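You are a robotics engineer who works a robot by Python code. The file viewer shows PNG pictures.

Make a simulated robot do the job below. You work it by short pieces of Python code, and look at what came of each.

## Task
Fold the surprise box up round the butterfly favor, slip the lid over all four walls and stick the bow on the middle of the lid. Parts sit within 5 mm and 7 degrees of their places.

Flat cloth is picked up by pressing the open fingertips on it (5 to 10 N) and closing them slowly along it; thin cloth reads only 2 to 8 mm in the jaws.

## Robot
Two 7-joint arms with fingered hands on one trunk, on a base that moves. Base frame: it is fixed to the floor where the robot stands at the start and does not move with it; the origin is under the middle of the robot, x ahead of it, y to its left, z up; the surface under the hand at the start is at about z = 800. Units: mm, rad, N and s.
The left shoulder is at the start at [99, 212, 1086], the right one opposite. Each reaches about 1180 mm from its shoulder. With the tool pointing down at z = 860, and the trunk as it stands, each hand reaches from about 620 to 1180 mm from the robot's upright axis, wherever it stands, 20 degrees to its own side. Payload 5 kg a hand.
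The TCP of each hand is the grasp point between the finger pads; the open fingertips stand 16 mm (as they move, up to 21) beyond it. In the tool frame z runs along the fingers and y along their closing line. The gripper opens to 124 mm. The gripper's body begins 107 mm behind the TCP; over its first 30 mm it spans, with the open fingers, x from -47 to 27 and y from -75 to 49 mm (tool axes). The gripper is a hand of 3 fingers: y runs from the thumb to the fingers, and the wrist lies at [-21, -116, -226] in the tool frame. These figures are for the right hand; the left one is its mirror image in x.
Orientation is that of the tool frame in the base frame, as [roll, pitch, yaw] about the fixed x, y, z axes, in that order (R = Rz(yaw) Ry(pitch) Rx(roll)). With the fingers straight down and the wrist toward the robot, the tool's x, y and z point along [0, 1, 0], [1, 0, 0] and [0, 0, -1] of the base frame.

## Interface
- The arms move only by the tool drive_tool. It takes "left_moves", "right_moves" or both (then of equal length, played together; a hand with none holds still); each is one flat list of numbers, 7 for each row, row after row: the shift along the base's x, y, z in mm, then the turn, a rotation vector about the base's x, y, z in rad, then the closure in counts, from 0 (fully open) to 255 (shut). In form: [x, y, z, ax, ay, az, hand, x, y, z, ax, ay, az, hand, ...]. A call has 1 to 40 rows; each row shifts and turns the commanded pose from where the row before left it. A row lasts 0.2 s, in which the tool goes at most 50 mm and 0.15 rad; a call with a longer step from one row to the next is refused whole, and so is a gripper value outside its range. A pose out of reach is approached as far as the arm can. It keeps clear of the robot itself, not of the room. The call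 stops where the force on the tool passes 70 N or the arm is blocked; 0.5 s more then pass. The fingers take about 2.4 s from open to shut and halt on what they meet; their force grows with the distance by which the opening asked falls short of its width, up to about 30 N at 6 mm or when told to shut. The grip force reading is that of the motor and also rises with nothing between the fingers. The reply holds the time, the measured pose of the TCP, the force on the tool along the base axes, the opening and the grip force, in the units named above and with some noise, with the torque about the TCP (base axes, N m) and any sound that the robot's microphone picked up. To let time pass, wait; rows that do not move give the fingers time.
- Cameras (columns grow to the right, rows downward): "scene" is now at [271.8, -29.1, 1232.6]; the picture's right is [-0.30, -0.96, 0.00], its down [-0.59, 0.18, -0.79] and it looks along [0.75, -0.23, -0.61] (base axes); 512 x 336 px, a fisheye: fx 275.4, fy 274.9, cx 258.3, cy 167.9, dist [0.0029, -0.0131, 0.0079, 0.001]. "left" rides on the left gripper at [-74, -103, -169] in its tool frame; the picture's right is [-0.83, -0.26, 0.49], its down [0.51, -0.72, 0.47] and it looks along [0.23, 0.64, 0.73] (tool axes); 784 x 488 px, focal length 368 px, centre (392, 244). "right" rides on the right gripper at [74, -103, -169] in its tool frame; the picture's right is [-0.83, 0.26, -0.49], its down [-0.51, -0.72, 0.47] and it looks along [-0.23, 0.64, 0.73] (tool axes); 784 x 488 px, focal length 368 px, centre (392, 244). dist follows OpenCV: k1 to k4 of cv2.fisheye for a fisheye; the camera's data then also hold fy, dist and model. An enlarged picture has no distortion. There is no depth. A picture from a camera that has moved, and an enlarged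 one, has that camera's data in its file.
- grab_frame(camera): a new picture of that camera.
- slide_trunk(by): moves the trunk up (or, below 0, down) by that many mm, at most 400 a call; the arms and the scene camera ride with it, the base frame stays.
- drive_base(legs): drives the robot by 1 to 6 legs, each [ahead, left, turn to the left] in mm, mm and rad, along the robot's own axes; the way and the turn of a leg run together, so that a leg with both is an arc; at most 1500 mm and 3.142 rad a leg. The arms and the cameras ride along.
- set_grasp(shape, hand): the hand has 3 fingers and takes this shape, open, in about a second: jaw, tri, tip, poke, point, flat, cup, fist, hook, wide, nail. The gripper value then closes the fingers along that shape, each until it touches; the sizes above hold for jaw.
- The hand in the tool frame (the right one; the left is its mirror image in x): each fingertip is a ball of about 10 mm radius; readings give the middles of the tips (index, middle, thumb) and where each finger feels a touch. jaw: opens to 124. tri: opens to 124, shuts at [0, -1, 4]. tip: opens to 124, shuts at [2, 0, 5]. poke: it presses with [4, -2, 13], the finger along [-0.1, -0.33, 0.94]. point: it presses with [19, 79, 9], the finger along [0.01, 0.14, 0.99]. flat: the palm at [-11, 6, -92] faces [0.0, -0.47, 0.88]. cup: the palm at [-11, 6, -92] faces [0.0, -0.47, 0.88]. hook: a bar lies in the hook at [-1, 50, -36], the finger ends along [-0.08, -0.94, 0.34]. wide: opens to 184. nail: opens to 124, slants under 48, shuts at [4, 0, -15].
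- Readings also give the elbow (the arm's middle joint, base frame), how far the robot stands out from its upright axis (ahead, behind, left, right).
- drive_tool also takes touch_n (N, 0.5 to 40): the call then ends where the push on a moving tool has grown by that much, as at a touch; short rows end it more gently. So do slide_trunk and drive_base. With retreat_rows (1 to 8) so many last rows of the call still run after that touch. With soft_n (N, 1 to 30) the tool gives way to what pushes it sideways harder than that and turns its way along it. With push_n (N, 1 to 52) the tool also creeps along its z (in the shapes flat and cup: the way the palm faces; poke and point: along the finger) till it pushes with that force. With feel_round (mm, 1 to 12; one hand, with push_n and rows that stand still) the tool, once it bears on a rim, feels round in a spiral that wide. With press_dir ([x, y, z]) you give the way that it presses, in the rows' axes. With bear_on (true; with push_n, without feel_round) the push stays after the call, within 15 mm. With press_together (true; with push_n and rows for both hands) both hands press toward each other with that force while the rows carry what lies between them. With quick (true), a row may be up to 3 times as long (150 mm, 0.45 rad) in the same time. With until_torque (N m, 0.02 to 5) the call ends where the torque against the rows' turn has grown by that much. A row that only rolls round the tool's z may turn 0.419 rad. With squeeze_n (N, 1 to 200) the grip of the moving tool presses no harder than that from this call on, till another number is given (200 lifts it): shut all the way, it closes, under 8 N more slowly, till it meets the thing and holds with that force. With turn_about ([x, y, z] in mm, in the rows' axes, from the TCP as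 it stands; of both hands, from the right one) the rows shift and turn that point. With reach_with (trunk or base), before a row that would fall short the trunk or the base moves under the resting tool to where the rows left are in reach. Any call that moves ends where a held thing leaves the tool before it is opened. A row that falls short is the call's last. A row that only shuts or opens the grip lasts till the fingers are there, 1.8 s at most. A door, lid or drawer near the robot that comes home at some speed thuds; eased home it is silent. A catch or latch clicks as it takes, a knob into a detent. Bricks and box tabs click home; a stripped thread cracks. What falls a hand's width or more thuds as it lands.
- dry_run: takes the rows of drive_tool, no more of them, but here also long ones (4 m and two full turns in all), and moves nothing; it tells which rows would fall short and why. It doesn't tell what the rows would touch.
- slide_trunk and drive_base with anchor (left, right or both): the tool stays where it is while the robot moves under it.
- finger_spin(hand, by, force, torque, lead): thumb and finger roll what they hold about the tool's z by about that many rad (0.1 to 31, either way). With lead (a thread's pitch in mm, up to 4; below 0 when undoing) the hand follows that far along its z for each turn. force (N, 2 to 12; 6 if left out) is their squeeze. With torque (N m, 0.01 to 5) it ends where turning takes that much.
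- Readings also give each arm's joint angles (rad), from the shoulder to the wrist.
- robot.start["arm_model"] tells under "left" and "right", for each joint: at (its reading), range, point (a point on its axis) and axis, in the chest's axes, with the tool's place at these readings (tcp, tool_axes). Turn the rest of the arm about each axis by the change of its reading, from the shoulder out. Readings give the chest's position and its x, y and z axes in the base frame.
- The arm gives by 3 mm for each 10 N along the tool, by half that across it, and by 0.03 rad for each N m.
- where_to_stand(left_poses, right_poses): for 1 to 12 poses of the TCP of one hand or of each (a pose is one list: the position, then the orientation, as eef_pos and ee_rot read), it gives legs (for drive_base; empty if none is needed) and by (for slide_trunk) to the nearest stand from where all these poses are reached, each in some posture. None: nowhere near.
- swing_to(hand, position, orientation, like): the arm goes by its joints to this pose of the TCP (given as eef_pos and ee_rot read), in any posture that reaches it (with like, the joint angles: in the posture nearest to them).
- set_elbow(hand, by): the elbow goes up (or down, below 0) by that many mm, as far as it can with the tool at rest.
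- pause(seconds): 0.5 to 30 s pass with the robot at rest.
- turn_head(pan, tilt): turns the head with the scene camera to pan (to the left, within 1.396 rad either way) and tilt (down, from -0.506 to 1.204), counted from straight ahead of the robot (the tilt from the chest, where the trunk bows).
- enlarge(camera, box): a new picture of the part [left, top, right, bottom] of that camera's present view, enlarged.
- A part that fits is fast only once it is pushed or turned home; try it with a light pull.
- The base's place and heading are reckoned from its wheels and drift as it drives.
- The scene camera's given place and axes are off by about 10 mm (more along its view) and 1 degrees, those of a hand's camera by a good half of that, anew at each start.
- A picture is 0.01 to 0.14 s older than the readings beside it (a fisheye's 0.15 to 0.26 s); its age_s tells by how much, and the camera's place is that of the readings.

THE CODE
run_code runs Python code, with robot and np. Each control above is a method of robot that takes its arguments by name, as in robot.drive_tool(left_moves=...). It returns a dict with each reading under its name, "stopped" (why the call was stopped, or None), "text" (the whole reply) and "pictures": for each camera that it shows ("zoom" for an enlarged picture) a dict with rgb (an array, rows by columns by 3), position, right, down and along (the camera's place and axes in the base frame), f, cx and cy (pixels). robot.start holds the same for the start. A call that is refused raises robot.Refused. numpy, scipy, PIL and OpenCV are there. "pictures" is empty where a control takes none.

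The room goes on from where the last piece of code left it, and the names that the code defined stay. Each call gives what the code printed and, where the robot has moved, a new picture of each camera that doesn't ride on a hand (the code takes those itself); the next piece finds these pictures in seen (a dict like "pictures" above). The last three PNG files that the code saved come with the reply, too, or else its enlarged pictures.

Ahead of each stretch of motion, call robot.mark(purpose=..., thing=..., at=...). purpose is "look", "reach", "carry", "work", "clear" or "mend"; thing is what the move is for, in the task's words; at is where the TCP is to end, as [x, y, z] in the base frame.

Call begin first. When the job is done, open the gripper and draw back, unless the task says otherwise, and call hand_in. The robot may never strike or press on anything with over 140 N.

Request:
begin()

```text
The code runs in /workdir/runs/start0.
time_s: 0.0
left_eef_pos: [640.5, 230.5, 1072.2]
left_ee_rot: [3.141, -0.001, 1.571]
left_wrist_force: [-1.0, -0.3, -0.1]
left_moment: [0.0, 0.0, -0.01]
left_gripper_width: 123.5
left_gripper_force: 0.0
left_shape: jaw
left_fingertips: [[-8.9, 70.4, 3.9], [15.9, 72.0, 4.6], [-0.2, -71.9, 2.0]]
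left_joint angles: [1.843, 0.855, -0.56, 2.215, 1.145, -2.011, 0.942]
left_elbow: [416.7, 560.9, 1000.0]
right_eef_pos: [616.6, -329.6, 1088.2]
right_ee_rot: [3.141, 0.0, 1.57]
right_wrist_force: [-0.4, 0.3, -0.3]
right_moment: [-0.03, 0.05, -0.01]
right_gripper_width: 123.5
right_gripper_force: 0.0
right_shape: jaw
right_fingertips: [[8.9, 71.0, 3.8], [-16.3, 71.8, 4.6], [-0.1, -72.3, 2.1]]
right_joint angles: [1.777, 1.103, -0.452, 2.199, -1.857, 1.881, -2.34]
right_elbow: [324.9, -631.8, 1019.3]
trunk travel left (down, up): [-275.0, 288.0]
robot x, y, heading: [-0.5, -2.1, -0.002]
stands out: [735.0, 297.0, 655.0, 728.0]
chest position: [82.2, -0.8, 1097.9]
chest axes: [[0.8074, 0.0, -0.59], [0.0, 1.0, 0.0], [0.59, 0.0, 0.8074]]
head pan, tilt: [-0.3, 0.66]
at 0 s; pictures: scene
```

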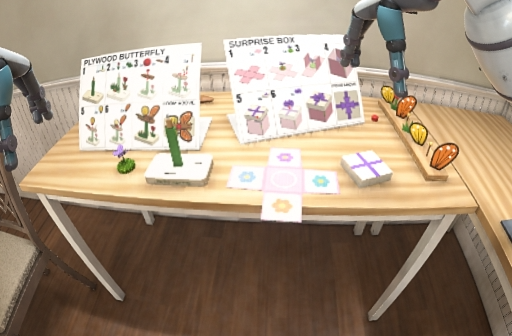

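```python
from PIL import Image
import json
print({k:v for k,v in robot.start.items() if k not in('pictures','text')})
print({k:v for k,v in robot.start['pictures']['scene'].items() if k!='rgb'})
a=robot.enlarge(camera='scene',box=[220,25,380,145])
b=robot.enlarge(camera='scene',box=[70,35,230,155])
c=robot.enlarge(camera='scene',box=[215,130,405,235])
for n,p in zip('abc',(a,b,c)):
    z=p['pictures']['zoom']; print(z['rgb'].shape,{k:v for k,v in z.items() if k!='rgb'})
    Image.fromarray(z['rgb']).save(n+'.png')
```

```text
{'stopped': None, 'time_s': 0.0, 'left_eef_pos': [640.5, 230.5, 1072.2], 'left_ee_rot': [3.141, -0.001, 1.571], 'left_wrist_force': [-1.0, -0.3, -0.1], 'left_moment': [0.0, 0.0, -0.01], 'left_gripper_width': 123.5, 'left_gripper_force': 0.0, 'left_shape': 'jaw', 'left_fingertips': [[-8.9, 70.4, 3.9], [15.9, 72.0, 4.6], [-0.2, -71.9, 2.0]], 'left_joint angles': [1.843, 0.855, -0.56, 2.215, 1.145, -2.011, 0.942], 'left_elbow': [416.7, 560.9, 1000.0], 'right_eef_pos': [616.6, -329.6, 1088.2], 'right_ee_rot': [3.141, 0.0, 1.57], 'right_wrist_force': [-0.4, 0.3, -0.3], 'right_moment': [-0.03, 0.05, -0.01], 'right_gripper_width': 123.5, 'right_gripper_force': 0.0, 'right_shape': 'jaw', 'right_fingertips': [[8.9, 71.0, 3.8], [-16.3, 71.8, 4.6], [-0.1, -72.3, 2.1]], 'right_joint angles': [1.777, 1.103, -0.452, 2.199, -1.857, 1.881, -2.34], 'right_elbow': [324.9, -631.8, 1019.3], 'trunk travel left (down, up)': [-275.0, 288.0], 'robot x, y, heading': [-0.5, -2.1, -0.002], 'stands out': [735.0, 297.0, 655.0, 728.0], 'chest position': [82.2, -0.8, 1097.9], 'chest axes': [[0.8074, 0.0, -0.59], [0.0, 1.0, 0.0], [0.59, 0.0, 0.8074]], 'head pan, tilt': [-0.3, 0.66], 'arm_model': {'left': {'at': [1.84272, 0.85521, -0.5599, 2.21482, 1.14581, -2.0101, 0.94178], 'range':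 [[-1.15192, 2.96706], [-0.40143, 2.56563], [-2.56563, 2.56563], [0.03491, 2.51327], [-2.86234, 2.86234], [-2.00713, 2.00713], [-3.00197, 3.00197]], 'point': [[20.0, 127.9, 0.0], [20.0, 211.7, 0.0], [110.7, 320.0, 25.3], [328.0, 560.3, 117.5], [313.9, 471.0, 231.9], [238.0, 251.3, 421.9], [290.6, 251.3, 406.0]], 'axis': [[0.0, -1.0, 0.0], [-0.2685, 0.0, 0.9633], [-0.632, -0.7547, -0.1762], [0.7586, -0.5559, -0.3399], [0.2527, 0.7318, -0.6329], [-0.2343, -0.5884, -0.7739], [-0.9571, 0.0, 0.2898]], 'slides': [False, False, False, False, False, False, False], 'tcp': [464.5, 229.9, 308.2], 'tool_axes': [[0.0, 1.0, 0.0], [0.8074, 0.0, 0.59], [0.59, 0.0, -0.8074]]}, 'right': {'at': [1.77762, 1.10252, -0.45221, 2.19859, -1.85651, 1.88094, -2.34101], 'range': [[-1.15192, 2.96706], [-0.40143, 2.56563], [-2.56563, 2.56563], [0.03491, 2.51327], [-2.86234, 2.86234], [-2.00713, 2.00713], [-3.00197, 3.00197]], 'point': [[20.0, -128.0, 0.0], [20.0, -211.7, 0.0], [83.4, -339.8, 13.3], [238.4, -631.5, 78.8], [241.2, -556.7, 203.9], [211.2, -351.4, 421.0], [263.8, -351.4, 405.1]], 'axis': [[0.0, -1.0, 0.0], [0.2053, 0.0, -0.9787], [0.4418, -0.8923, 0.0927], [-0.8753, -0.406, 0.2628], [-0.1001, 0.6837, 0.7229], [-0.2074, 0.6962, -0.6872], [0.9572, -0.0004, -0.2893]], 'slides': [False, False, False, False, False, False, False], 'tcp': [437.8, -330.2, 307.3], 'tool_axes': [[0.0004, 1.0, -0.0002], [0.8071, -0.0002, 0.5904], [0.5904, -0.0004, -0.8071]]}}}
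{'position': array([ 271.8,  -29.1, 1232.6]), 'right': array([-0.2954, -0.9554,  0.    ]), 'down': array([-0.5861,  0.1812, -0.7898]), 'along': array([ 0.7545, -0.2333, -0.6134]), 'f': 275.4, 'cx': 258.3, 'cy': 167.9, 'fy': 274.9, 'dist': array([ 0.0029, -0.0131,  0.0079,  0.001 ]), 'model': 'fisheye', 'age_s': 0.171}
(512, 512, 3) {'position': array([ 271.8,  -29.1, 1232.6]), 'right': array([-0.2954, -0.9554,  0.    ]), 'down': array([-0.5861,  0.1812, -0.7898]), 'along': array([ 0.7545, -0.2333, -0.6134]), 'f': 752.0, 'cx': 115.7, 'cy': 520.3, 'age_s': 0.171}
(512, 512, 3) {'position': array([ 271.8,  -29.1, 1232.6]), 'right': array([-0.2954, -0.9554,  0.    ]), 'down': array([-0.5861,  0.1812, -0.7898]), 'along': array([ 0.7545, -0.2333, -0.6134]), 'f': 635.9, 'cx': 577.5, 'cy': 475.0, 'age_s': 0.171}
(512, 512, 3) {'position': array([ 271.8,  -29.1, 1232.6]), 'right': array([-0.2954, -0.9554,  0.    ]), 'down': array([-0.5861,  0.1812, -0.7898]), 'along': array([ 0.7545, -0.2333, -0.6134]), 'f': 669.1, 'cx': 108.0, 'cy': 214.7, 'age_s': 0.171}
at 0 s; pictures: a.png, b.png, c.png
```

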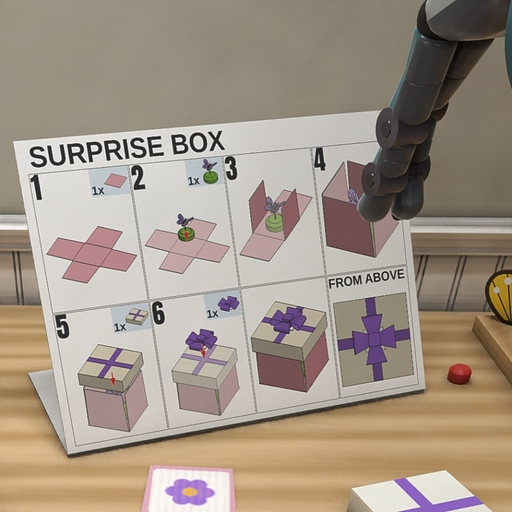

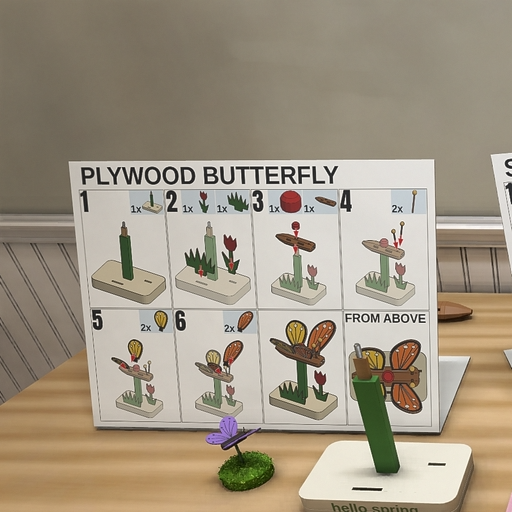

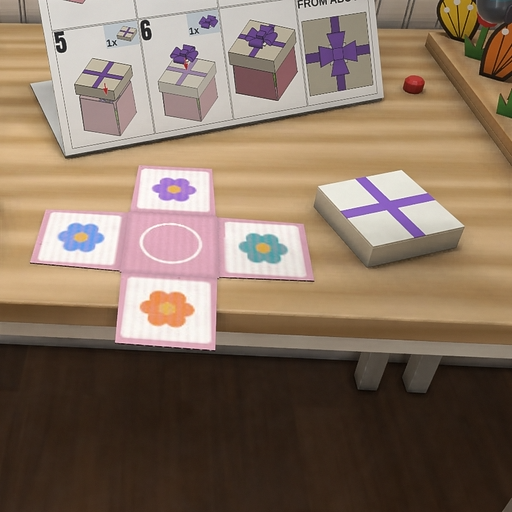

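```python
def sv(p,n,scale=1):
    im=Image.fromarray(p['rgb'])
    if scale!=1: im=im.resize((int(im.width*scale),int(im.height*scale)),Image.LANCZOS)
    im.save(n+'.png')
def zoom(cam,box,n):
    z=robot.enlarge(camera=cam,box=box)['pictures']['zoom']; sv(z,n); return z
def grab(cam,n=None):
    p=robot.grab_frame(camera=cam)['pictures'][cam]
    sv(p,n or cam); return p
L0=grab('left');R0=grab('right')
z=zoom('scene',[350,70,490,200],'a')
for p in (L0,R0): print({k:v for k,v in p.items() if k!='rgb'})
```

```text
{'position': array([ 536.4,  156. , 1242. ]), 'right': array([-0.2614, -0.8303, -0.4922]), 'down': array([-0.7216,  0.5068, -0.4717]), 'along': array([ 0.6411,  0.2319, -0.7316]), 'f': 367.8, 'cx': 392.0, 'cy': 244.0, 'age_s': 0.034}
{'position': array([ 515.6, -254.6, 1256.6]), 'right': array([ 0.2629, -0.8297,  0.4924]), 'down': array([-0.7211, -0.508 , -0.4711]), 'along': array([ 0.641 , -0.2312, -0.7319]), 'f': 367.8, 'cx': 392.0, 'cy': 244.0, 'age_s': 0.035}
at 0 s; pictures: left.png, right.png, a.png
```

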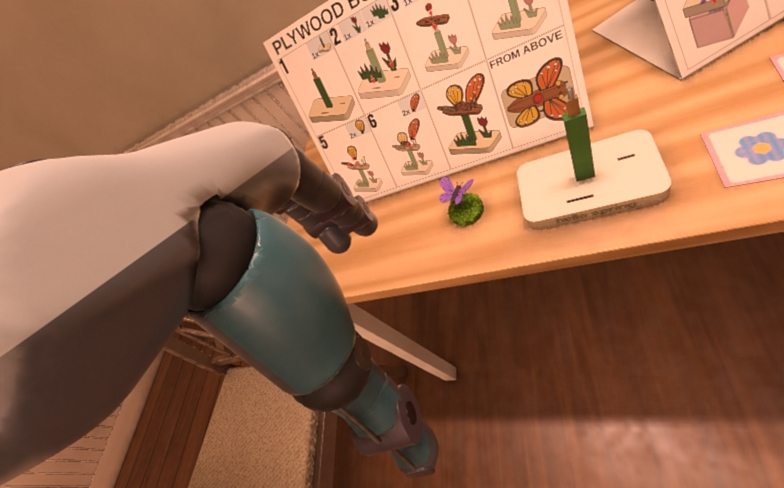

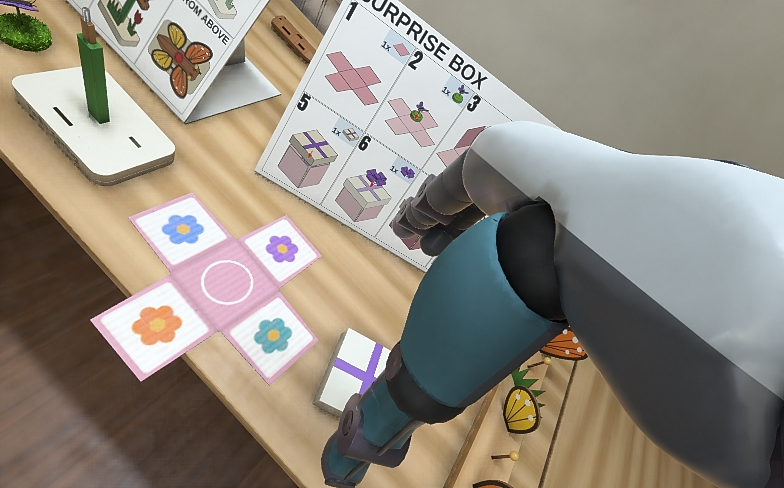

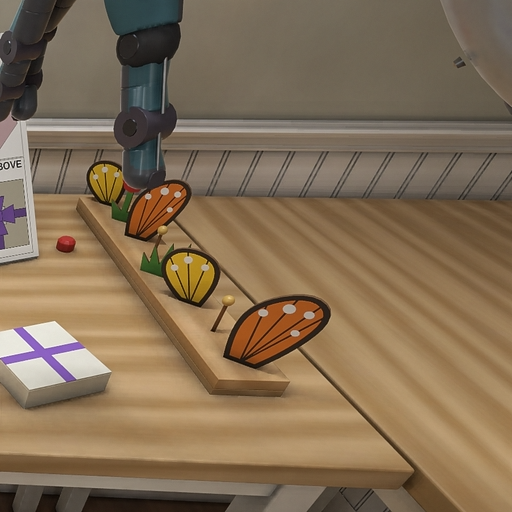

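```python
z=zoom('scene',[225,45,305,100],'a')
z=zoom('scene',[285,40,365,100],'b')
z=zoom('scene',[290,80,370,135],'c')
```

```text
at 0 s; pictures: a.png, b.png, c.png
```

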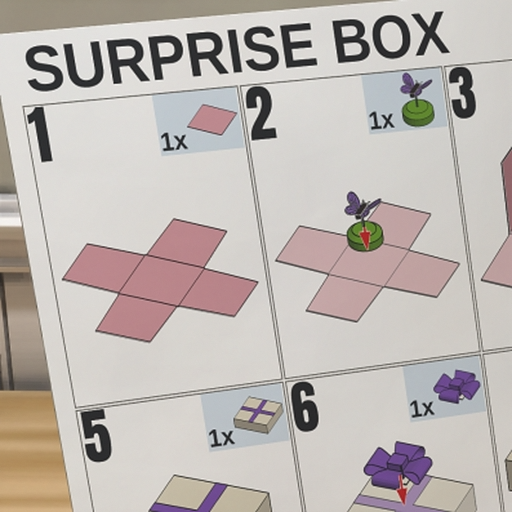

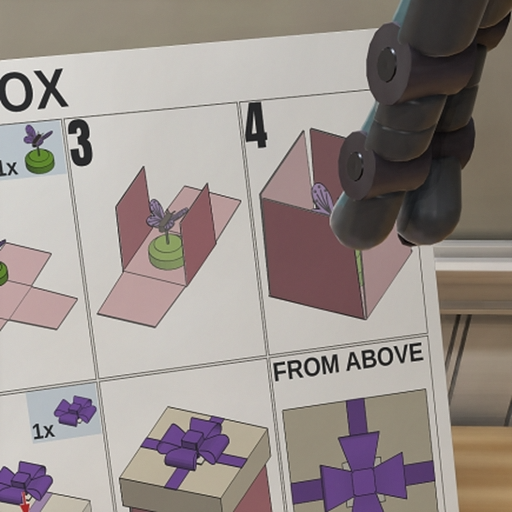

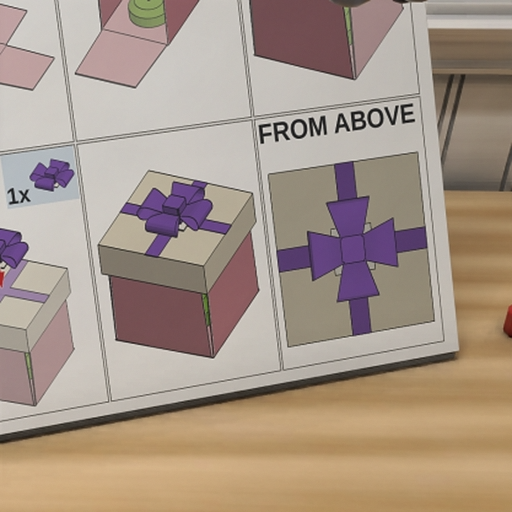

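```python
z=zoom('scene',[235,85,315,140],'a')
z=zoom('left',[420,160,510,240],'b')
z=zoom('right',[180,0,380,150],'c')
```

```text
at 0 s; pictures: a.png, b.png, c.png
```

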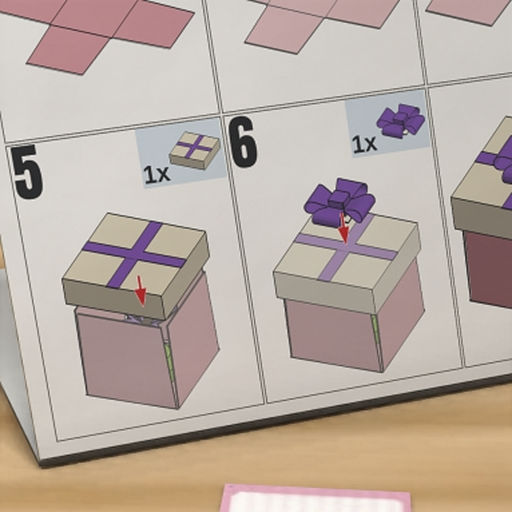

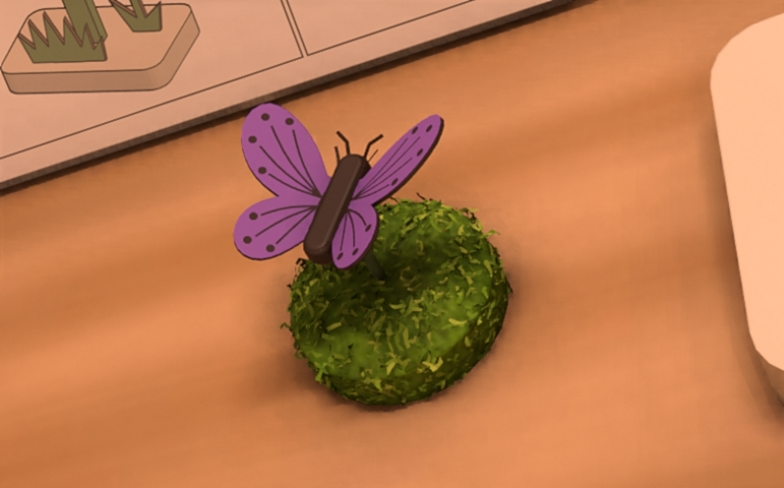

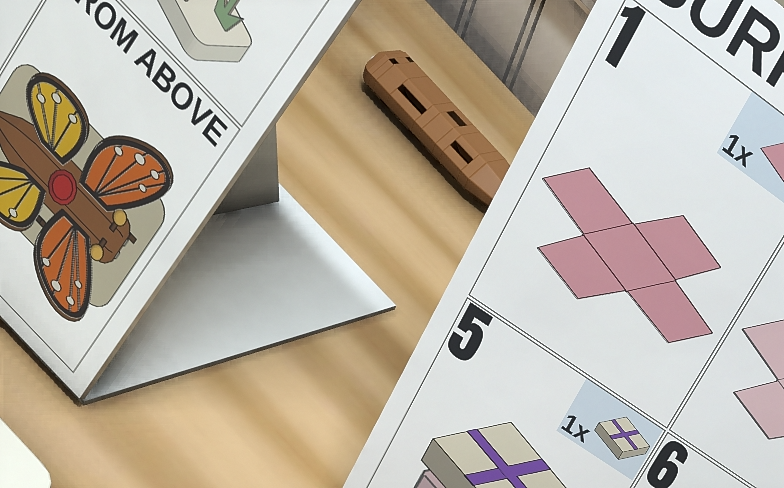

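```python
import cv2
from scipy.spatial.transform import Rotation as Rot
np.set_printoptions(precision=3,suppress=True,linewidth=150)
def ray(p,u,v):
    if p.get('model')=='fisheye':
        K=np.array([[p['f'],0,p['cx']],[0,p['fy'],p['cy']],[0,0,1.]])
        x,y=cv2.fisheye.undistortPoints(np.array([[[u,v]]],float),K,np.array(p['dist'],float))[0,0]
    else:
        x=(u-p['cx'])/p['f'];y=(v-p['cy'])/p['f']
    d=np.array(p['along'])+x*np.array(p['right'])+y*np.array(p['down'])
    return np.array(p['position'],float),d/np.linalg.norm(d)
def onz(p,u,v,z=800):
    o,d=ray(p,u,v); return o+d*(z-o[2])/d[2]
def proj(p,X):
    d=np.array(X,float)-p['position']; c=np.array([d@p['right'],d@p['down'],d@p['along']])
    if p.get('model')=='fisheye':
        K=np.array([[p['f'],0,p['cx']],[0,p['fy'],p['cy']],[0,0,1.]])
        return cv2.fisheye.distortPoints(np.array([[c[:2]/c[2]]]),K,np.array(p['dist'],float))[0,0]
    return np.array([p['cx']+p['f']*c[0]/c[2],p['cy']+p['f']*c[1]/c[2]])
def tri(*obs):
    A=np.zeros((3,3));b=np.zeros(3);rs=[]
    for p,u,v in obs:
        o,d=ray(p,u,v);M=np.eye(3)-np.outer(d,d);A+=M;b+=M@o;rs.append((o,M))
    X=np.linalg.solve(A,b)
    return X,[round(float(np.linalg.norm(M@(X-o))),1) for o,M in rs]
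S0=robot.start['pictures']['scene']
Zs=zoom('scene',[222,140,347,228],'a')
Zr=zoom('right',[80,180,340,390],'b')
Zl=zoom('left',[680,30,784,200],'c')
```

```text
at 0 s; pictures: a.png, b.png, c.png
```

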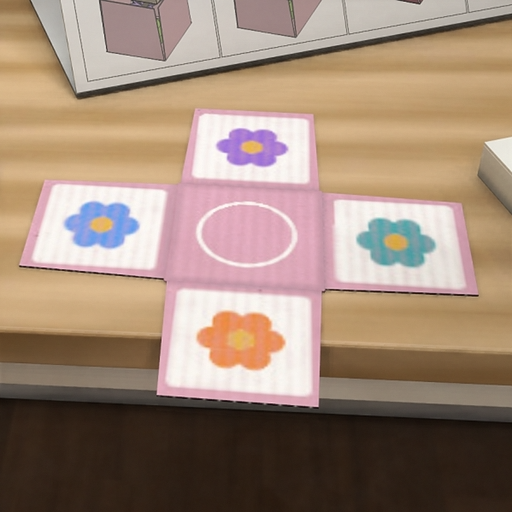

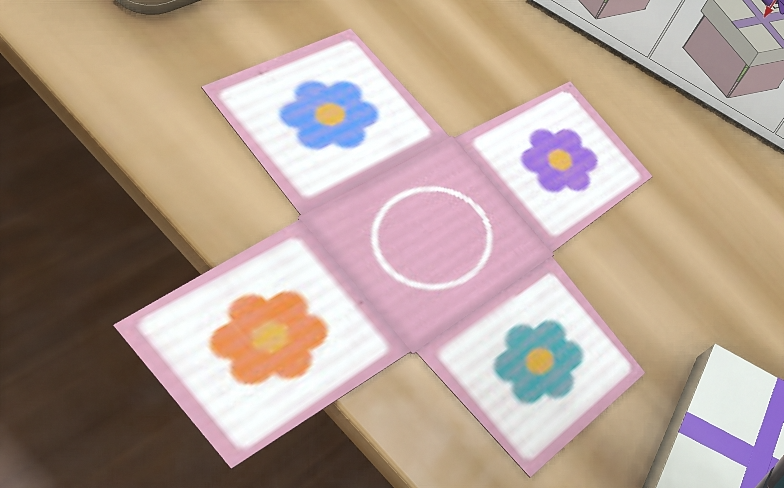

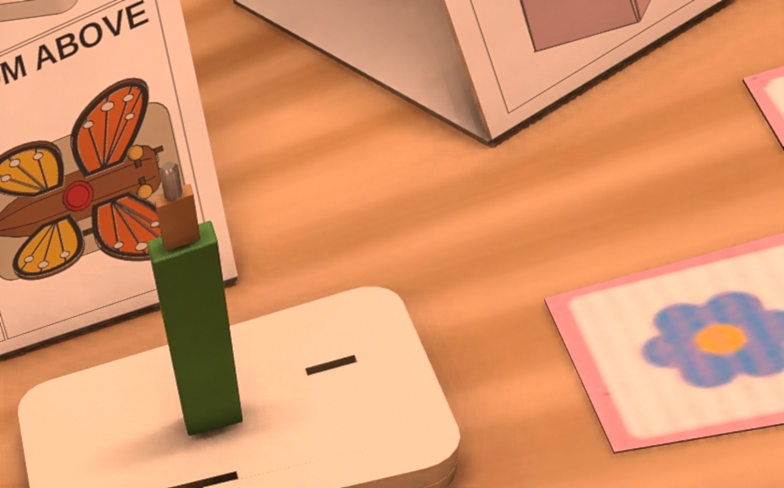

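```python
pts={'Lfar':[(Zs,45,180),(Zr,351,29),(Zl,545,298)],
'Lnear':[(Zs,20,266),(Zr,202,87),(Zl,615,451)],
'Bleft':[(Zs,194,109),(Zr,571,82),(Zl,743,77)],
'Bright':[(Zs,314,114),(Zr,652,176)],
'Rfar':[(Zs,461,203),(Zr,644,372)],
'Rnear':[(Zs,479,294),(Zr,530,477)],
'Fleft':[(Zs,158,396),(Zr,114,325)],
'Fright':[(Zs,319,406),(Zr,231,468)],
'c':[(Zs,247,234),(Zr,432,238)],
'blue':[(Zs,101,224),(Zr,329,114),(Zl,719,339)],
'edgeL':[(Zs,164,339),(Zr,204,272)],
}
for k,o in pts.items():
    print(k,*tri(*o),[onz(*q) for q in o])
print('sheet corner',tri((Zs,79,96),(Zl,492,143),(R0,256,174)))
print('favor',tri((S0,126,165),(L0,465,209),(R0,24,32)))
print('table corners',onz(S0,20,186),onz(S0,478,207),onz(S0,382,96),onz(S0,202,92))
print('edge',onz(L0,350,297),onz(L0,780,225),onz(R0,0,152),onz(R0,300,474))
```

```text
Lfar [ 808.588 -118.293  811.233] [12.2, 6.6, 8.9] [array([ 831.867, -133.057,  800.   ]), array([ 808.843, -112.596,  800.   ]), array([ 817.36 , -115.713,  800.   ])]
Lnear [736.006 -86.93  810.078] [11.4, 6.3, 8.6] [array([753.623, -99.723, 800.   ]), array([734.808, -80.653, 800.   ]), array([742.891, -83.509, 800.   ])]
Bleft [ 854.416 -233.797  811.867] [13.1, 7.0, 9.2] [array([ 882.475, -254.677,  800.   ]), array([ 855.606, -229.915,  800.   ]), array([ 864.398, -233.514,  800.   ])]
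Bright [ 789.398 -299.627  848.039] [2.5, 2.5] [array([ 850.995, -334.669,  800.   ]), array([ 823.99, -303.1 ,  800.  ])]
Rfar [ 685.01  -342.998  845.253] [4.3, 4.3] [array([ 729.29 , -382.572,  800.   ]), array([ 707.196, -349.436,  800.   ])]
Rnear [ 619.007 -315.718  840.776] [4.7, 4.7] [array([ 651.218, -348.935,  800.   ]), array([ 632.798, -318.099,  800.   ])]
Fleft [ 609.381 -137.663  830.643] [2.6, 2.6] [array([ 632.582, -147.617,  800.   ]), array([ 618.085, -127.064,  800.   ])]
Fright [ 578.385 -207.654  834.03 ] [3.5, 3.5] [array([ 601.479, -225.285,  800.   ]), array([ 586.081, -201.096,  800.   ])]
c [ 700.463 -219.755  839.459] [2.1, 2.1] [array([ 741.148, -240.133,  800.   ]), array([ 719.77 , -214.766,  800.   ])]
blue [ 755.499 -140.311  811.76 ] [12.3, 6.6, 9.2] [array([ 777.189, -156.337,  800.   ]), array([ 755.166, -134.523,  800.   ]), array([ 763.539, -138.166,  800.   ])]
edgeL [ 641.511 -151.021  834.635] [2.7, 2.7] [array([ 670.867, -163.331,  800.   ]), array([ 653.996, -140.233,  800.   ])]
sheet corner (array([ 894.374, -162.773,  810.261]), [13.4, 9.6, 8.1])
favor (array([888.914, 157.967, 819.154]), [10.3, 8.3, 7.0])
table corners [935.839 546.298 800.   ] [ 465.351 -707.309  800.   ] [1142.897 -878.631  800.   ] [1375.589 -120.962  800.   ]
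edge [873.514 393.685 800.   ] [681.498 -85.524 800.   ] [732.572  58.188 800.   ] [ 564.97  -390.164  800.   ]
at 0 s; pictures: none, as the robot has not moved
```

```python
z=zoom('scene',[380,100,512,260],'a')
z=zoom('scene',[0,60,160,230],'b')
z=zoom('right',[400,290,660,488],'c')
```

```text
at 0 s; pictures: a.png, b.png, c.png
```

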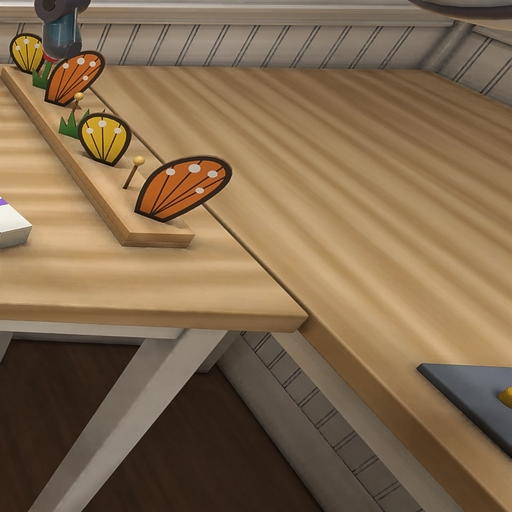

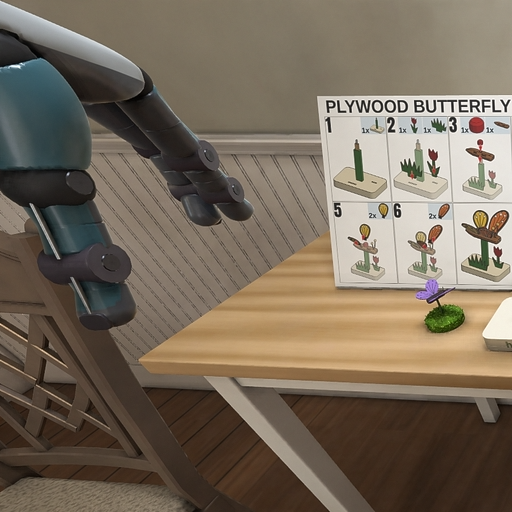

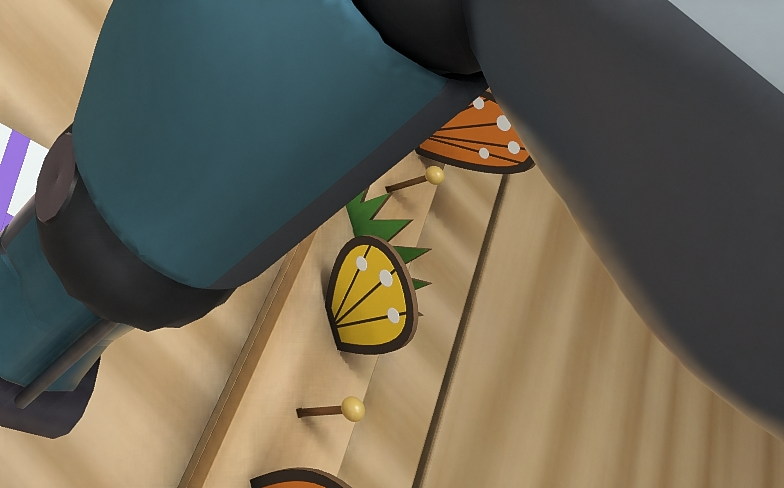

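```python
robot.mark(purpose='look',thing='bow',at=[616.6,-329.6,1088.2])
r=robot.turn_head(pan=-1.15,tilt=0.66)
print(r['text'])
```

```text
time_s: 1.6
left_eef_pos: [640.5, 230.5, 1072.2]
left_ee_rot: [3.141, -0.001, 1.571]
left_wrist_force: [-0.5, -0.5, -0.3]
left_moment: [0.02, -0.02, 0.0]
left_gripper_width: 123.5
left_gripper_force: 0.1
left_shape: jaw
left_fingertips: [[-8.9, 70.4, 3.9], [15.9, 72.0, 4.6], [-0.2, -71.9, 2.0]]
left_joint angles: [1.843, 0.855, -0.56, 2.215, 1.145, -2.011, 0.942]
left_elbow: [416.7, 560.9, 1000.0]
right_eef_pos: [616.6, -329.7, 1088.2]
right_ee_rot: [3.141, 0.0, 1.57]
right_wrist_force: [-0.2, -0.7, 0.3]
right_moment: [0.01, 0.03, -0.02]
right_gripper_width: 123.8
right_gripper_force: 0.1
right_shape: jaw
right_fingertips: [[8.9, 71.0, 3.8], [-16.3, 71.8, 4.6], [-0.1, -72.3, 2.1]]
right_joint angles: [1.777, 1.103, -0.452, 2.199, -1.857, 1.881, -2.34]
right_elbow: [324.9, -631.8, 1019.3]
trunk travel left (down, up): [-275.0, 288.0]
robot x, y, heading: [-0.5, -2.1, -0.002]
stands out: [735.0, 297.0, 655.0, 728.0]
chest position: [82.2, -0.8, 1097.9]
chest axes: [[0.8074, 0.0, -0.59], [0.0, 1.0, 0.0], [0.59, 0.0, 0.8074]]
head pan, tilt: [-1.152, 0.66]
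at 2 s; pictures: scene
```

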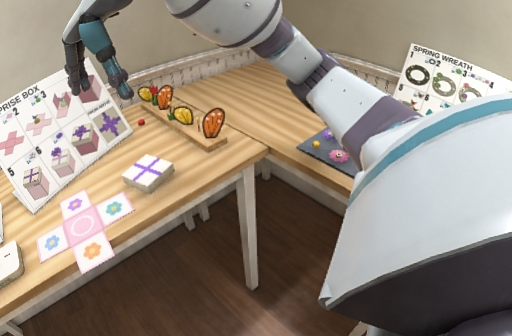

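```python
S1=seen['scene']
print({k:v for k,v in S1.items() if k!='rgb'})
Z1a=zoom('scene',[290,110,370,185],'a')
Z1b=zoom('scene',[390,35,512,125],'b')
Z1c=zoom('scene',[25,140,185,285],'c')
```

```text
{'position': array([ 217.9,  -89.8, 1232.6]), 'right': array([-0.913, -0.407,  0.   ]), 'down': array([-0.25,  0.56, -0.79]), 'along': array([ 0.322, -0.721, -0.613]), 'f': 275.4, 'cx': 258.3, 'cy': 167.9, 'fy': 274.9, 'dist': array([ 0.003, -0.013,  0.008,  0.001]), 'model': 'fisheye', 'age_s': 0.179}
at 2 s; pictures: a.png, b.png, c.png
```

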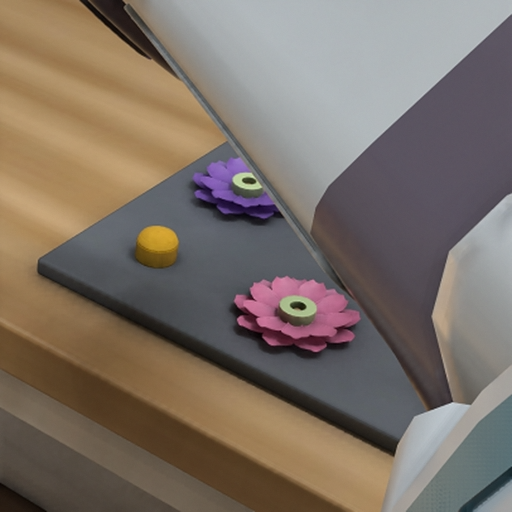

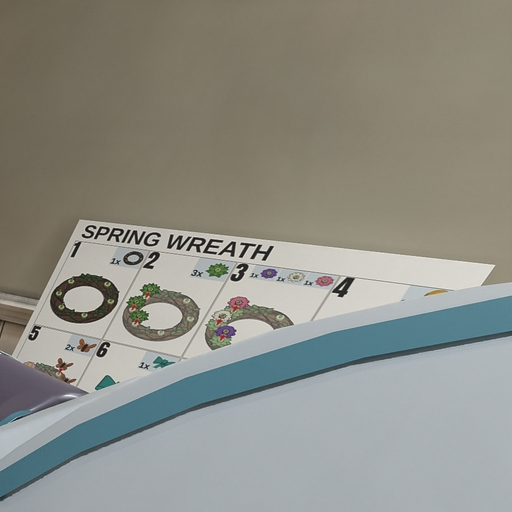

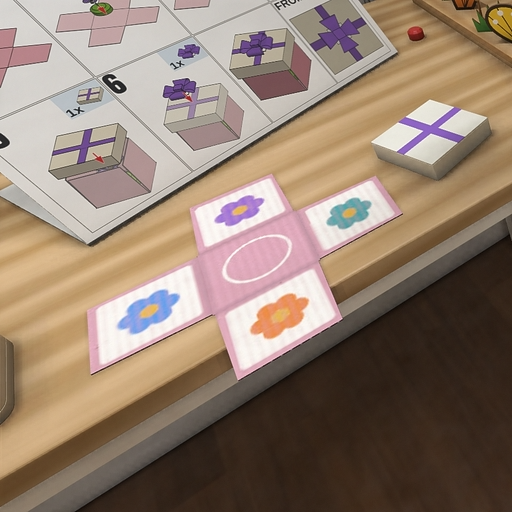

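```python
za=zoom('scene',[30,225,80,275],'a')
zb=zoom('right',[220,310,330,390],'b')
zc=zoom('left',[690,120,784,195],'c')
```

```text
at 2 s; pictures: a.png, b.png, c.png
```

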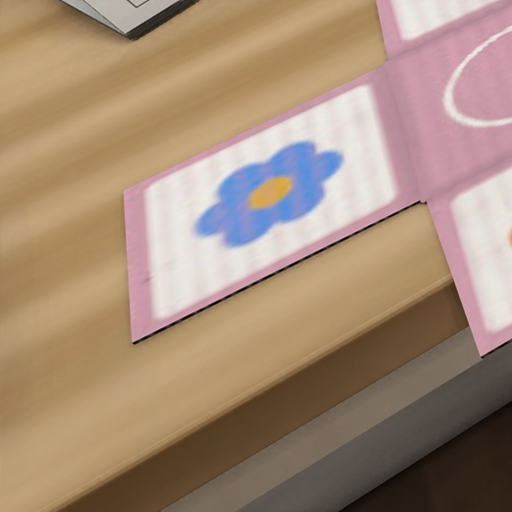

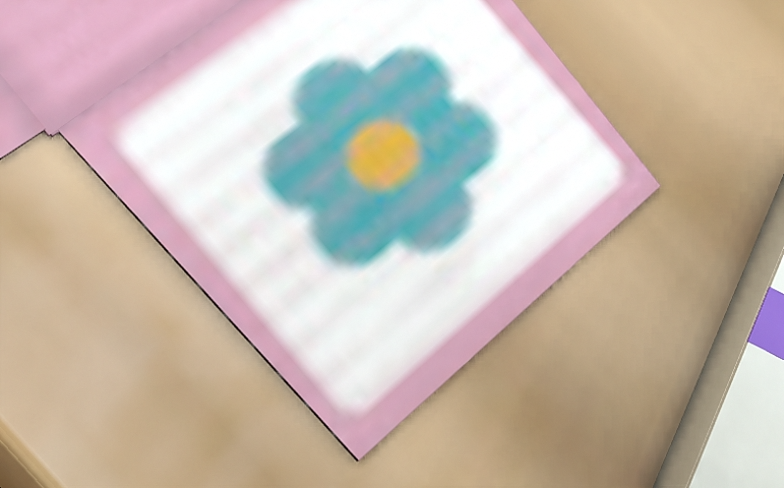

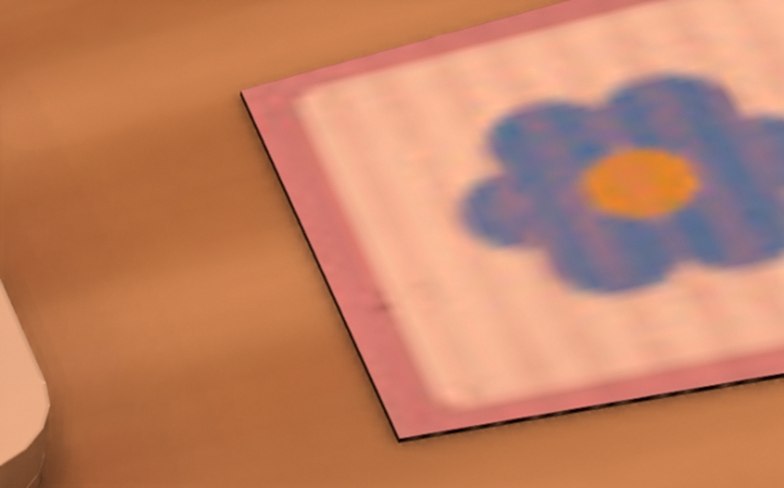

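```python
Z1d=zoom('scene',[30,182,142,280],'a')
from scipy.ndimage import map_coordinates, gaussian_filter
def refine_edge(p,A,B,w=4,chan=None,n=30,t0=.12,t1=.88):
    # line fit on the pink-vs-other edge
    im=p['rgb'].astype(float)
    f=(im[...,2]-im[...,1]) if chan is None else chan(im)
    f=gaussian_filter(f,0.7)
    A=np.array(A,float);B=np.array(B,float);d=(B-A)/np.linalg.norm(B-A);nn=np.array([-d[1],d[0]])
    P=[]
    s=np.arange(-w,w+.01,.1)
    for t in np.linspace(t0,t1,n):
        c=A+(B-A)*t;q=c[None]+s[:,None]*nn
        v=map_coordinates(f,[q[:,1],q[:,0]],order=3)
        g=np.abs(np.gradient(v));k=g.argmax()
        P.append(q[k])
    P=np.array(P)
    for it in range(3):
        m=P.mean(0);u=np.linalg.svd(P-m)[2];r=np.abs((P-m)@u[1]);P=P[r<=max(0.4,np.percentile(r,80))]
    m=P.mean(0);u=np.linalg.svd(P-m)[2]
    return m,u[0]
def isect(l1,l2):
    t=np.linalg.solve(np.array([l1[1],-l2[1]]).T,l2[0]-l1[0]);return l1[0]+t[0]*l1[1]
def blob(p,u,v,r=14):
    im=p['rgb'].astype(float);u=int(u);v=int(v)
    sub=im[v-r:v+r+1,u-r:u+r+1];c=im[v-1:v+2,u-1:u+2].mean((0,1))
    dd=np.linalg.norm(sub-c,axis=2);m=dd<0.5*np.percentile(dd,85)
    from scipy.ndimage import label
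    l,_=label(m);m=l==l[r,r];yy,xx=np.nonzero(m)
    return np.array([xx.mean()+u-r,yy.mean()+v-r])
```

```text
at 2 s; pictures: a.png
```

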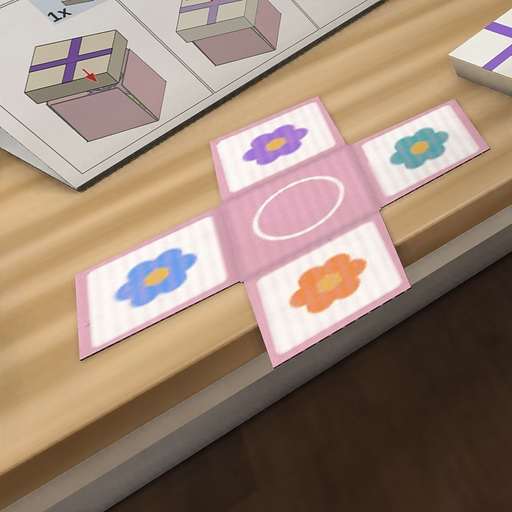

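```python
from scipy.optimize import least_squares
# outline per wall: inner corner a, outer a, outer b, inner b (counter-clockwise seen from above); walls: B(0) L(1) F(2) R(3)
def outline(p,ic,oc):
    res={}
    for k in range(4):
        ia,ib=ic[k],ic[(k+1)%4];oa,ob=oc[k]
        l1=refine_edge(p,ia,oa);l2=refine_edge(p,oa,ob);l3=refine_edge(p,ob,ib)
        res[k]=(l1,l2,l3,isect(l1,l2),isect(l2,l3))
    return res
# inner corners order: BR, BL, FL, FR
oS0=outline(Zs,[(320,192),(178,183),(165,280),(324,290)],[((314,114),(194,109)),((45,180),(20,266)),((158,396),(319,406)),((479,294),(461,203))])
oR0=outline(Zr,[(553,254),(453,138),(300,217),(413,352)],[((652,176),(571,82)),((351,29),(202,87)),((114,325),(231,468)),((530,477),(644,372))])
oS1=outline(Z1d,[(349,146),(219,205),(242,281),(381,207)],[((318,96),(210,142)),((76,274),(80,359)),((274,366),(411,287)),((490,149),(456,99))])
fl={'S0':(Zs,[(252,147),(101,224),(240,339),(396,241)]),'R0':(Zr,[(560,159),(329,114),(270,337),(540,360)]),'S1':(Z1d,[(276,145),(157,276),(328,282),(420,148)])}
OB=[]
for nm,o,p,cam in (('S0',oS0,Zs,'scene'),('R0',oR0,Zr,'right'),('S1',oS1,Z1d,'scene')):
    for k in range(4):
        OB.append((cam,p,('oa',k),o[k][3]));OB.append((cam,p,('ob',k),o[k][4]))
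        OB.append((cam,p,('fl',k),blob(p,*fl[nm][1][k],r=22)))
        print(nm,k,o[k][3],o[k][4],OB[-1][3])
OB+=[('left',Zl,('oa',1),np.array([545,298.])),('left',Zl,('ob',1),np.array([615,451.])),('left',Zl,('fl',1),blob(Zl,719,339,30)),('left',Zl,('ob',0),np.array([743,77.]))]
def camfix(p,e):
    q=dict(p);M=np.array([p['right'],p['down'],p['along']],float).T
    u,_,vt=np.linalg.svd(M);M=u@vt
    q['position']=np.array(p['position'])+M@e[:3]
    M2=M@Rot.from_rotvec(e[3:]).as_matrix()
    q['right'],q['down'],q['along']=M2.T
    return q
def boxpt(x,key):
    cx,cy,cz,yaw,a,h,b1,hf=x[:8];th=x[8:12]
    t,k=key;ang=yaw+k*np.pi/2;u=np.array([np.cos(ang),np.sin(ang),0]);v=np.array([-u[1],u[0],0])
    w=u*np.cos(th[k])+np.array([0,0,np.sin(th[k])])
    c=np.array([cx,cy,cz])+a*u
    return c+{'oa':h*w-b1*v,'ob':h*w+b1*v,'fl':hf*w}[t]
ci={'scene':0,'left':1,'right':2}
def res(x):
    r=[]
    for cam,p,key,uv in OB:
        e=x[12+6*ci[cam]:18+6*ci[cam]]
        r+=list((proj(camfix(p,e),boxpt(x,key))-uv)/0.6)
    for cam,s in(('scene',1),('left',.6),('right',.6)):
        e=x[12+6*ci[cam]:18+6*ci[cam]];r+=list(e[:3]/(s*np.array([6,6,10])))+list(e[3:]/(s*.012))
    r.append((x[2]-801)/10);r.append((x[4]-x[6]-2)/2)
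    return np.array(r)
x0=np.r_[720,-215,801,-.4,42,82,40,41,np.zeros(4),np.zeros(18)]
sol=least_squares(res,x0,x_scale='jac');x=sol.x
print(x[:12],np.degrees(x[8:12]));print(x[12:].reshape(3,6));print(np.sqrt(np.mean(sol.fun**2)))
print(np.sqrt(np.diag(np.linalg.inv(sol.jac.T@sol.jac)))[:12])
```

```text
S0 0 [313.047 113.591] [194.78  107.698] [251.784 146.683]
S0 1 [ 44.317 179.007] [ 18.116 266.082] [101.078 224.053]
S0 2 [155.923 394.798] [318.333 406.822] [241.72  338.843]
S0 3 [478.566 295.695] [461.229 202.39 ] [395.401 241.762]
R0 0 [652.568 176.108] [569.736  80.57 ] [559.709 159.415]
R0 1 [350.394  27.802] [200.289  86.26 ] [329.546 113.897]
R0 2 [111.802 324.262] [230.795 468.662] [271.177 336.528]
R0 3 [529.648 477.381] [645.153 372.35 ] [539.131 360.61 ]
S1 0 [317.645  95.183] [209.039 140.905] [275.584 143.604]
S1 1 [ 74.369 274.925] [ 79.25  361.061] [156.138 276.234]
S1 2 [272.644 367.922] [410.983 286.734] [329.649 280.803]
S1 3 [490.079 148.548] [453.832  97.98 ] [419.301 147.398]
[ 721.957 -221.196  800.681   -0.405   42.848   87.457   40.864   44.782   -0.003   -0.007    0.001   -0.005] [-0.186 -0.409  0.065 -0.273]
[[-0.646 10.129  3.649 -0.008 -0.014  0.008]
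 [ 0.437  1.545 -8.553 -0.007  0.    -0.   ]
 [ 5.021  1.768 -1.004 -0.     0.003 -0.001]]
0.6400810981719504
[4.466 2.718 5.181 0.004 2.028 2.125 0.342 2.039 0.005 0.005 0.006 0.005]
at 2 s; pictures: none, as the robot has not moved
```

```python
E={'scene':x[12:18].copy(),'left':x[18:24].copy(),'right':x[24:30].copy()}
BOX=x[:12].copy()
za=zoom('right',[375,75,480,150],'a')
Zfr=zoom('right',[0,0,100,62],'b')
Zfl=zoom('left',[420,160,510,240],'c')
```

```text
at 2 s; pictures: a.png, b.png, c.png
```

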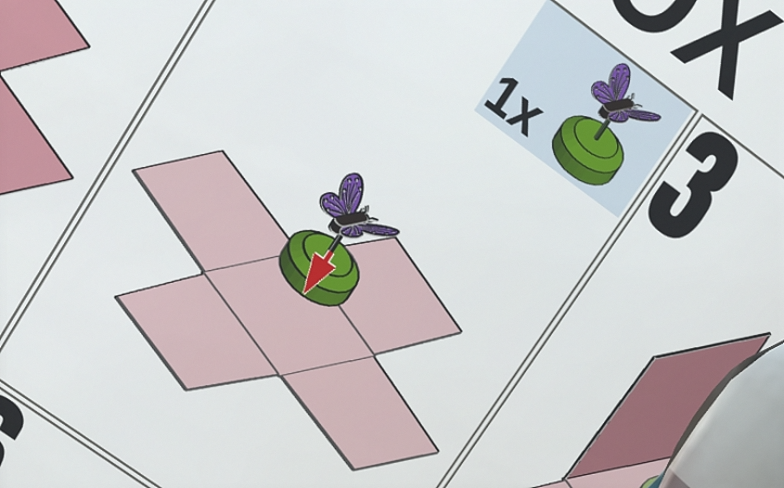

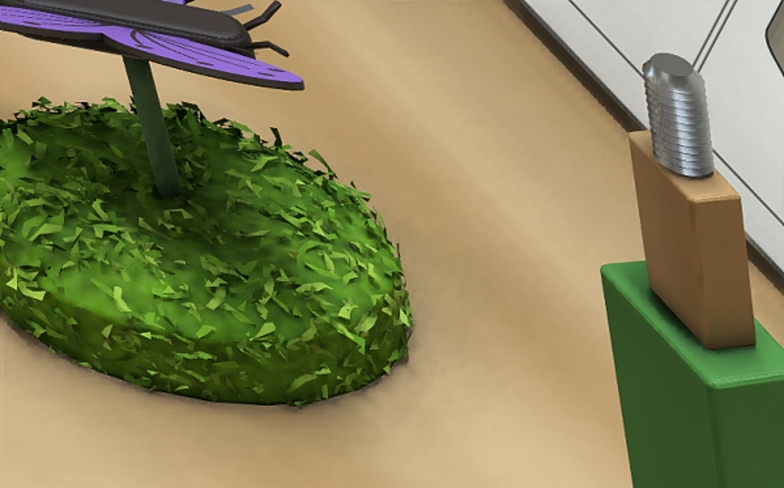

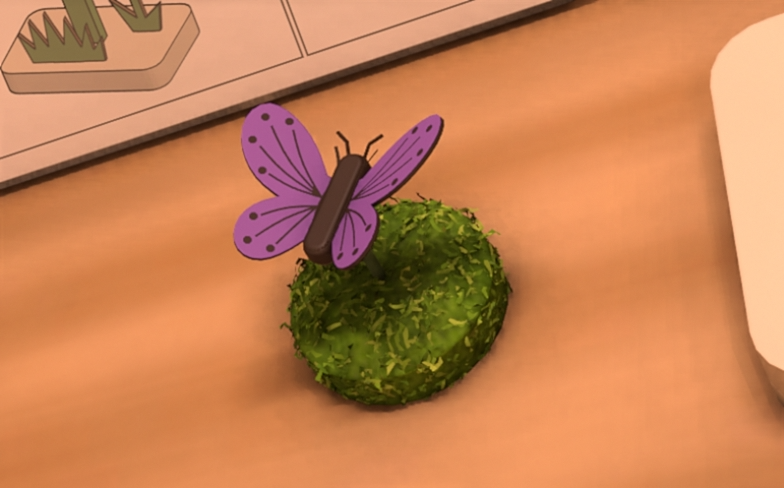

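```python
def F(p,cam): return camfix(p,E[cam])
l=F(Zfl,'left');rr=F(Zfr,'right')
print('stem foot',tri((l,379,278),(rr,171,195)))
print('R wing tip',tri((l,441,117),(rr,302,84)))
print('R antenna',tri((l,382,135),(rr,288,54)),'L antenna',tri((l,338,132),(rr,280,3)))
for z in (845,855,865):
    h=onz(l,354,160,z);t=onz(l,316,252,z);print(z,h,t,np.degrees(np.arctan2(*(h-t)[[1,0]])),np.linalg.norm(h-t))
for z in (870,):
    a=onz(l,260,104,z);b=onz(l,441,117,z);print(a,b,np.degrees(np.arctan2(*(a-b)[[1,0]])),np.linalg.norm(a-b))
print('bottom edge',[onz(l,*q,800) for q in [(330,390),(390,406),(450,390),(495,345)]],[onz(rr,*q,800) for q in [(100,365),(200,398),(300,405),(390,375)]])
s0=F(S0,'scene');s1=F(S1,'scene');r0=F(R0,'right');l0=F(L0,'left')
print('stand top',tri((F(Zl,'left'),169,163),(rr,667,63)))
print('sheet S top-left',tri((s0,225,36),(r0,362,-5)) , 'bottom right',onz(s0,364,124,801),onz(s1,132,129,801))
print('sheet P top-left',tri((s0,85,50),(l0,264,41)),'bottom', onz(s0,80,150),onz(s0,199,148),onz(l0,593,125))
print('edge',onz(l0,350,297),onz(l0,780,225),onz(r0,0,152),onz(r0,300,474),onz(s1,268,152),onz(s0,478,207))
Zlid=zoom('scene',[115,145,185,200],'a')
Zlidr=zoom('right',[300,315,420,420],'b')
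Zsh=zoom('scene',[0,50,140,220],'c')
```

```text
stem foot (array([897.2  , 167.033, 811.564]), [0.9, 0.9])
R wing tip (array([893.62 , 135.569, 854.044]), [0.5, 0.5])
R antenna (array([905.318, 148.753, 846.307]), [0.9, 0.9]) L antenna (array([913.831, 157.097, 846.314]), [0.9, 0.9])
845 [905.698 157.278 845.   ] [886.993 175.591 845.   ] -44.39333684745771 26.17700323840624
855 [896.351 157.208 855.   ] [878.111 175.065 855.   ] -44.39333684745747 25.526340713745896
865 [887.005 157.137 865.   ] [869.23  174.539 865.   ] -44.39333684745754 24.875678189085367
[913.405 168.862 870.   ] [879.51  136.317 870.   ] 43.83593718834881 46.99021605808528
bottom edge [array([884.982, 191.596, 800.   ]), array([871.038, 180.57 , 800.   ]), array([865.958, 166.183, 800.   ]), array([870.828, 151.579, 800.   ])] [array([867.354, 155.378, 800.   ]), array([871.998, 144.151, 800.   ]), array([881.457, 136.574, 800.   ]), array([897.036, 135.112, 800.   ])]
stand top (array([826.795,  15.543, 964.762]), [1.5, 1.5])
sheet S top-left (array([1026.139, -169.026, 1065.442]), [16.6, 16.6]) bottom right [ 897.814 -575.145  801.   ] [ 922.129 -594.186  801.   ]
sheet P top-left (array([1160.54 ,  281.483, 1085.425]), [13.5, 13.5]) bottom [1052.363  351.609  800.   ] [919.244 -44.643 800.   ] [911.182 -45.757 800.   ]
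edge [865.827 395.954 800.   ] [674.131 -88.032 800.   ] [733.497  52.996 800.   ] [ 565.148 -397.29   800.   ] [ 448.334 -643.704  800.   ] [ 455.237 -663.79   800.   ]
at 2 s; pictures: a.png, b.png, c.png
```

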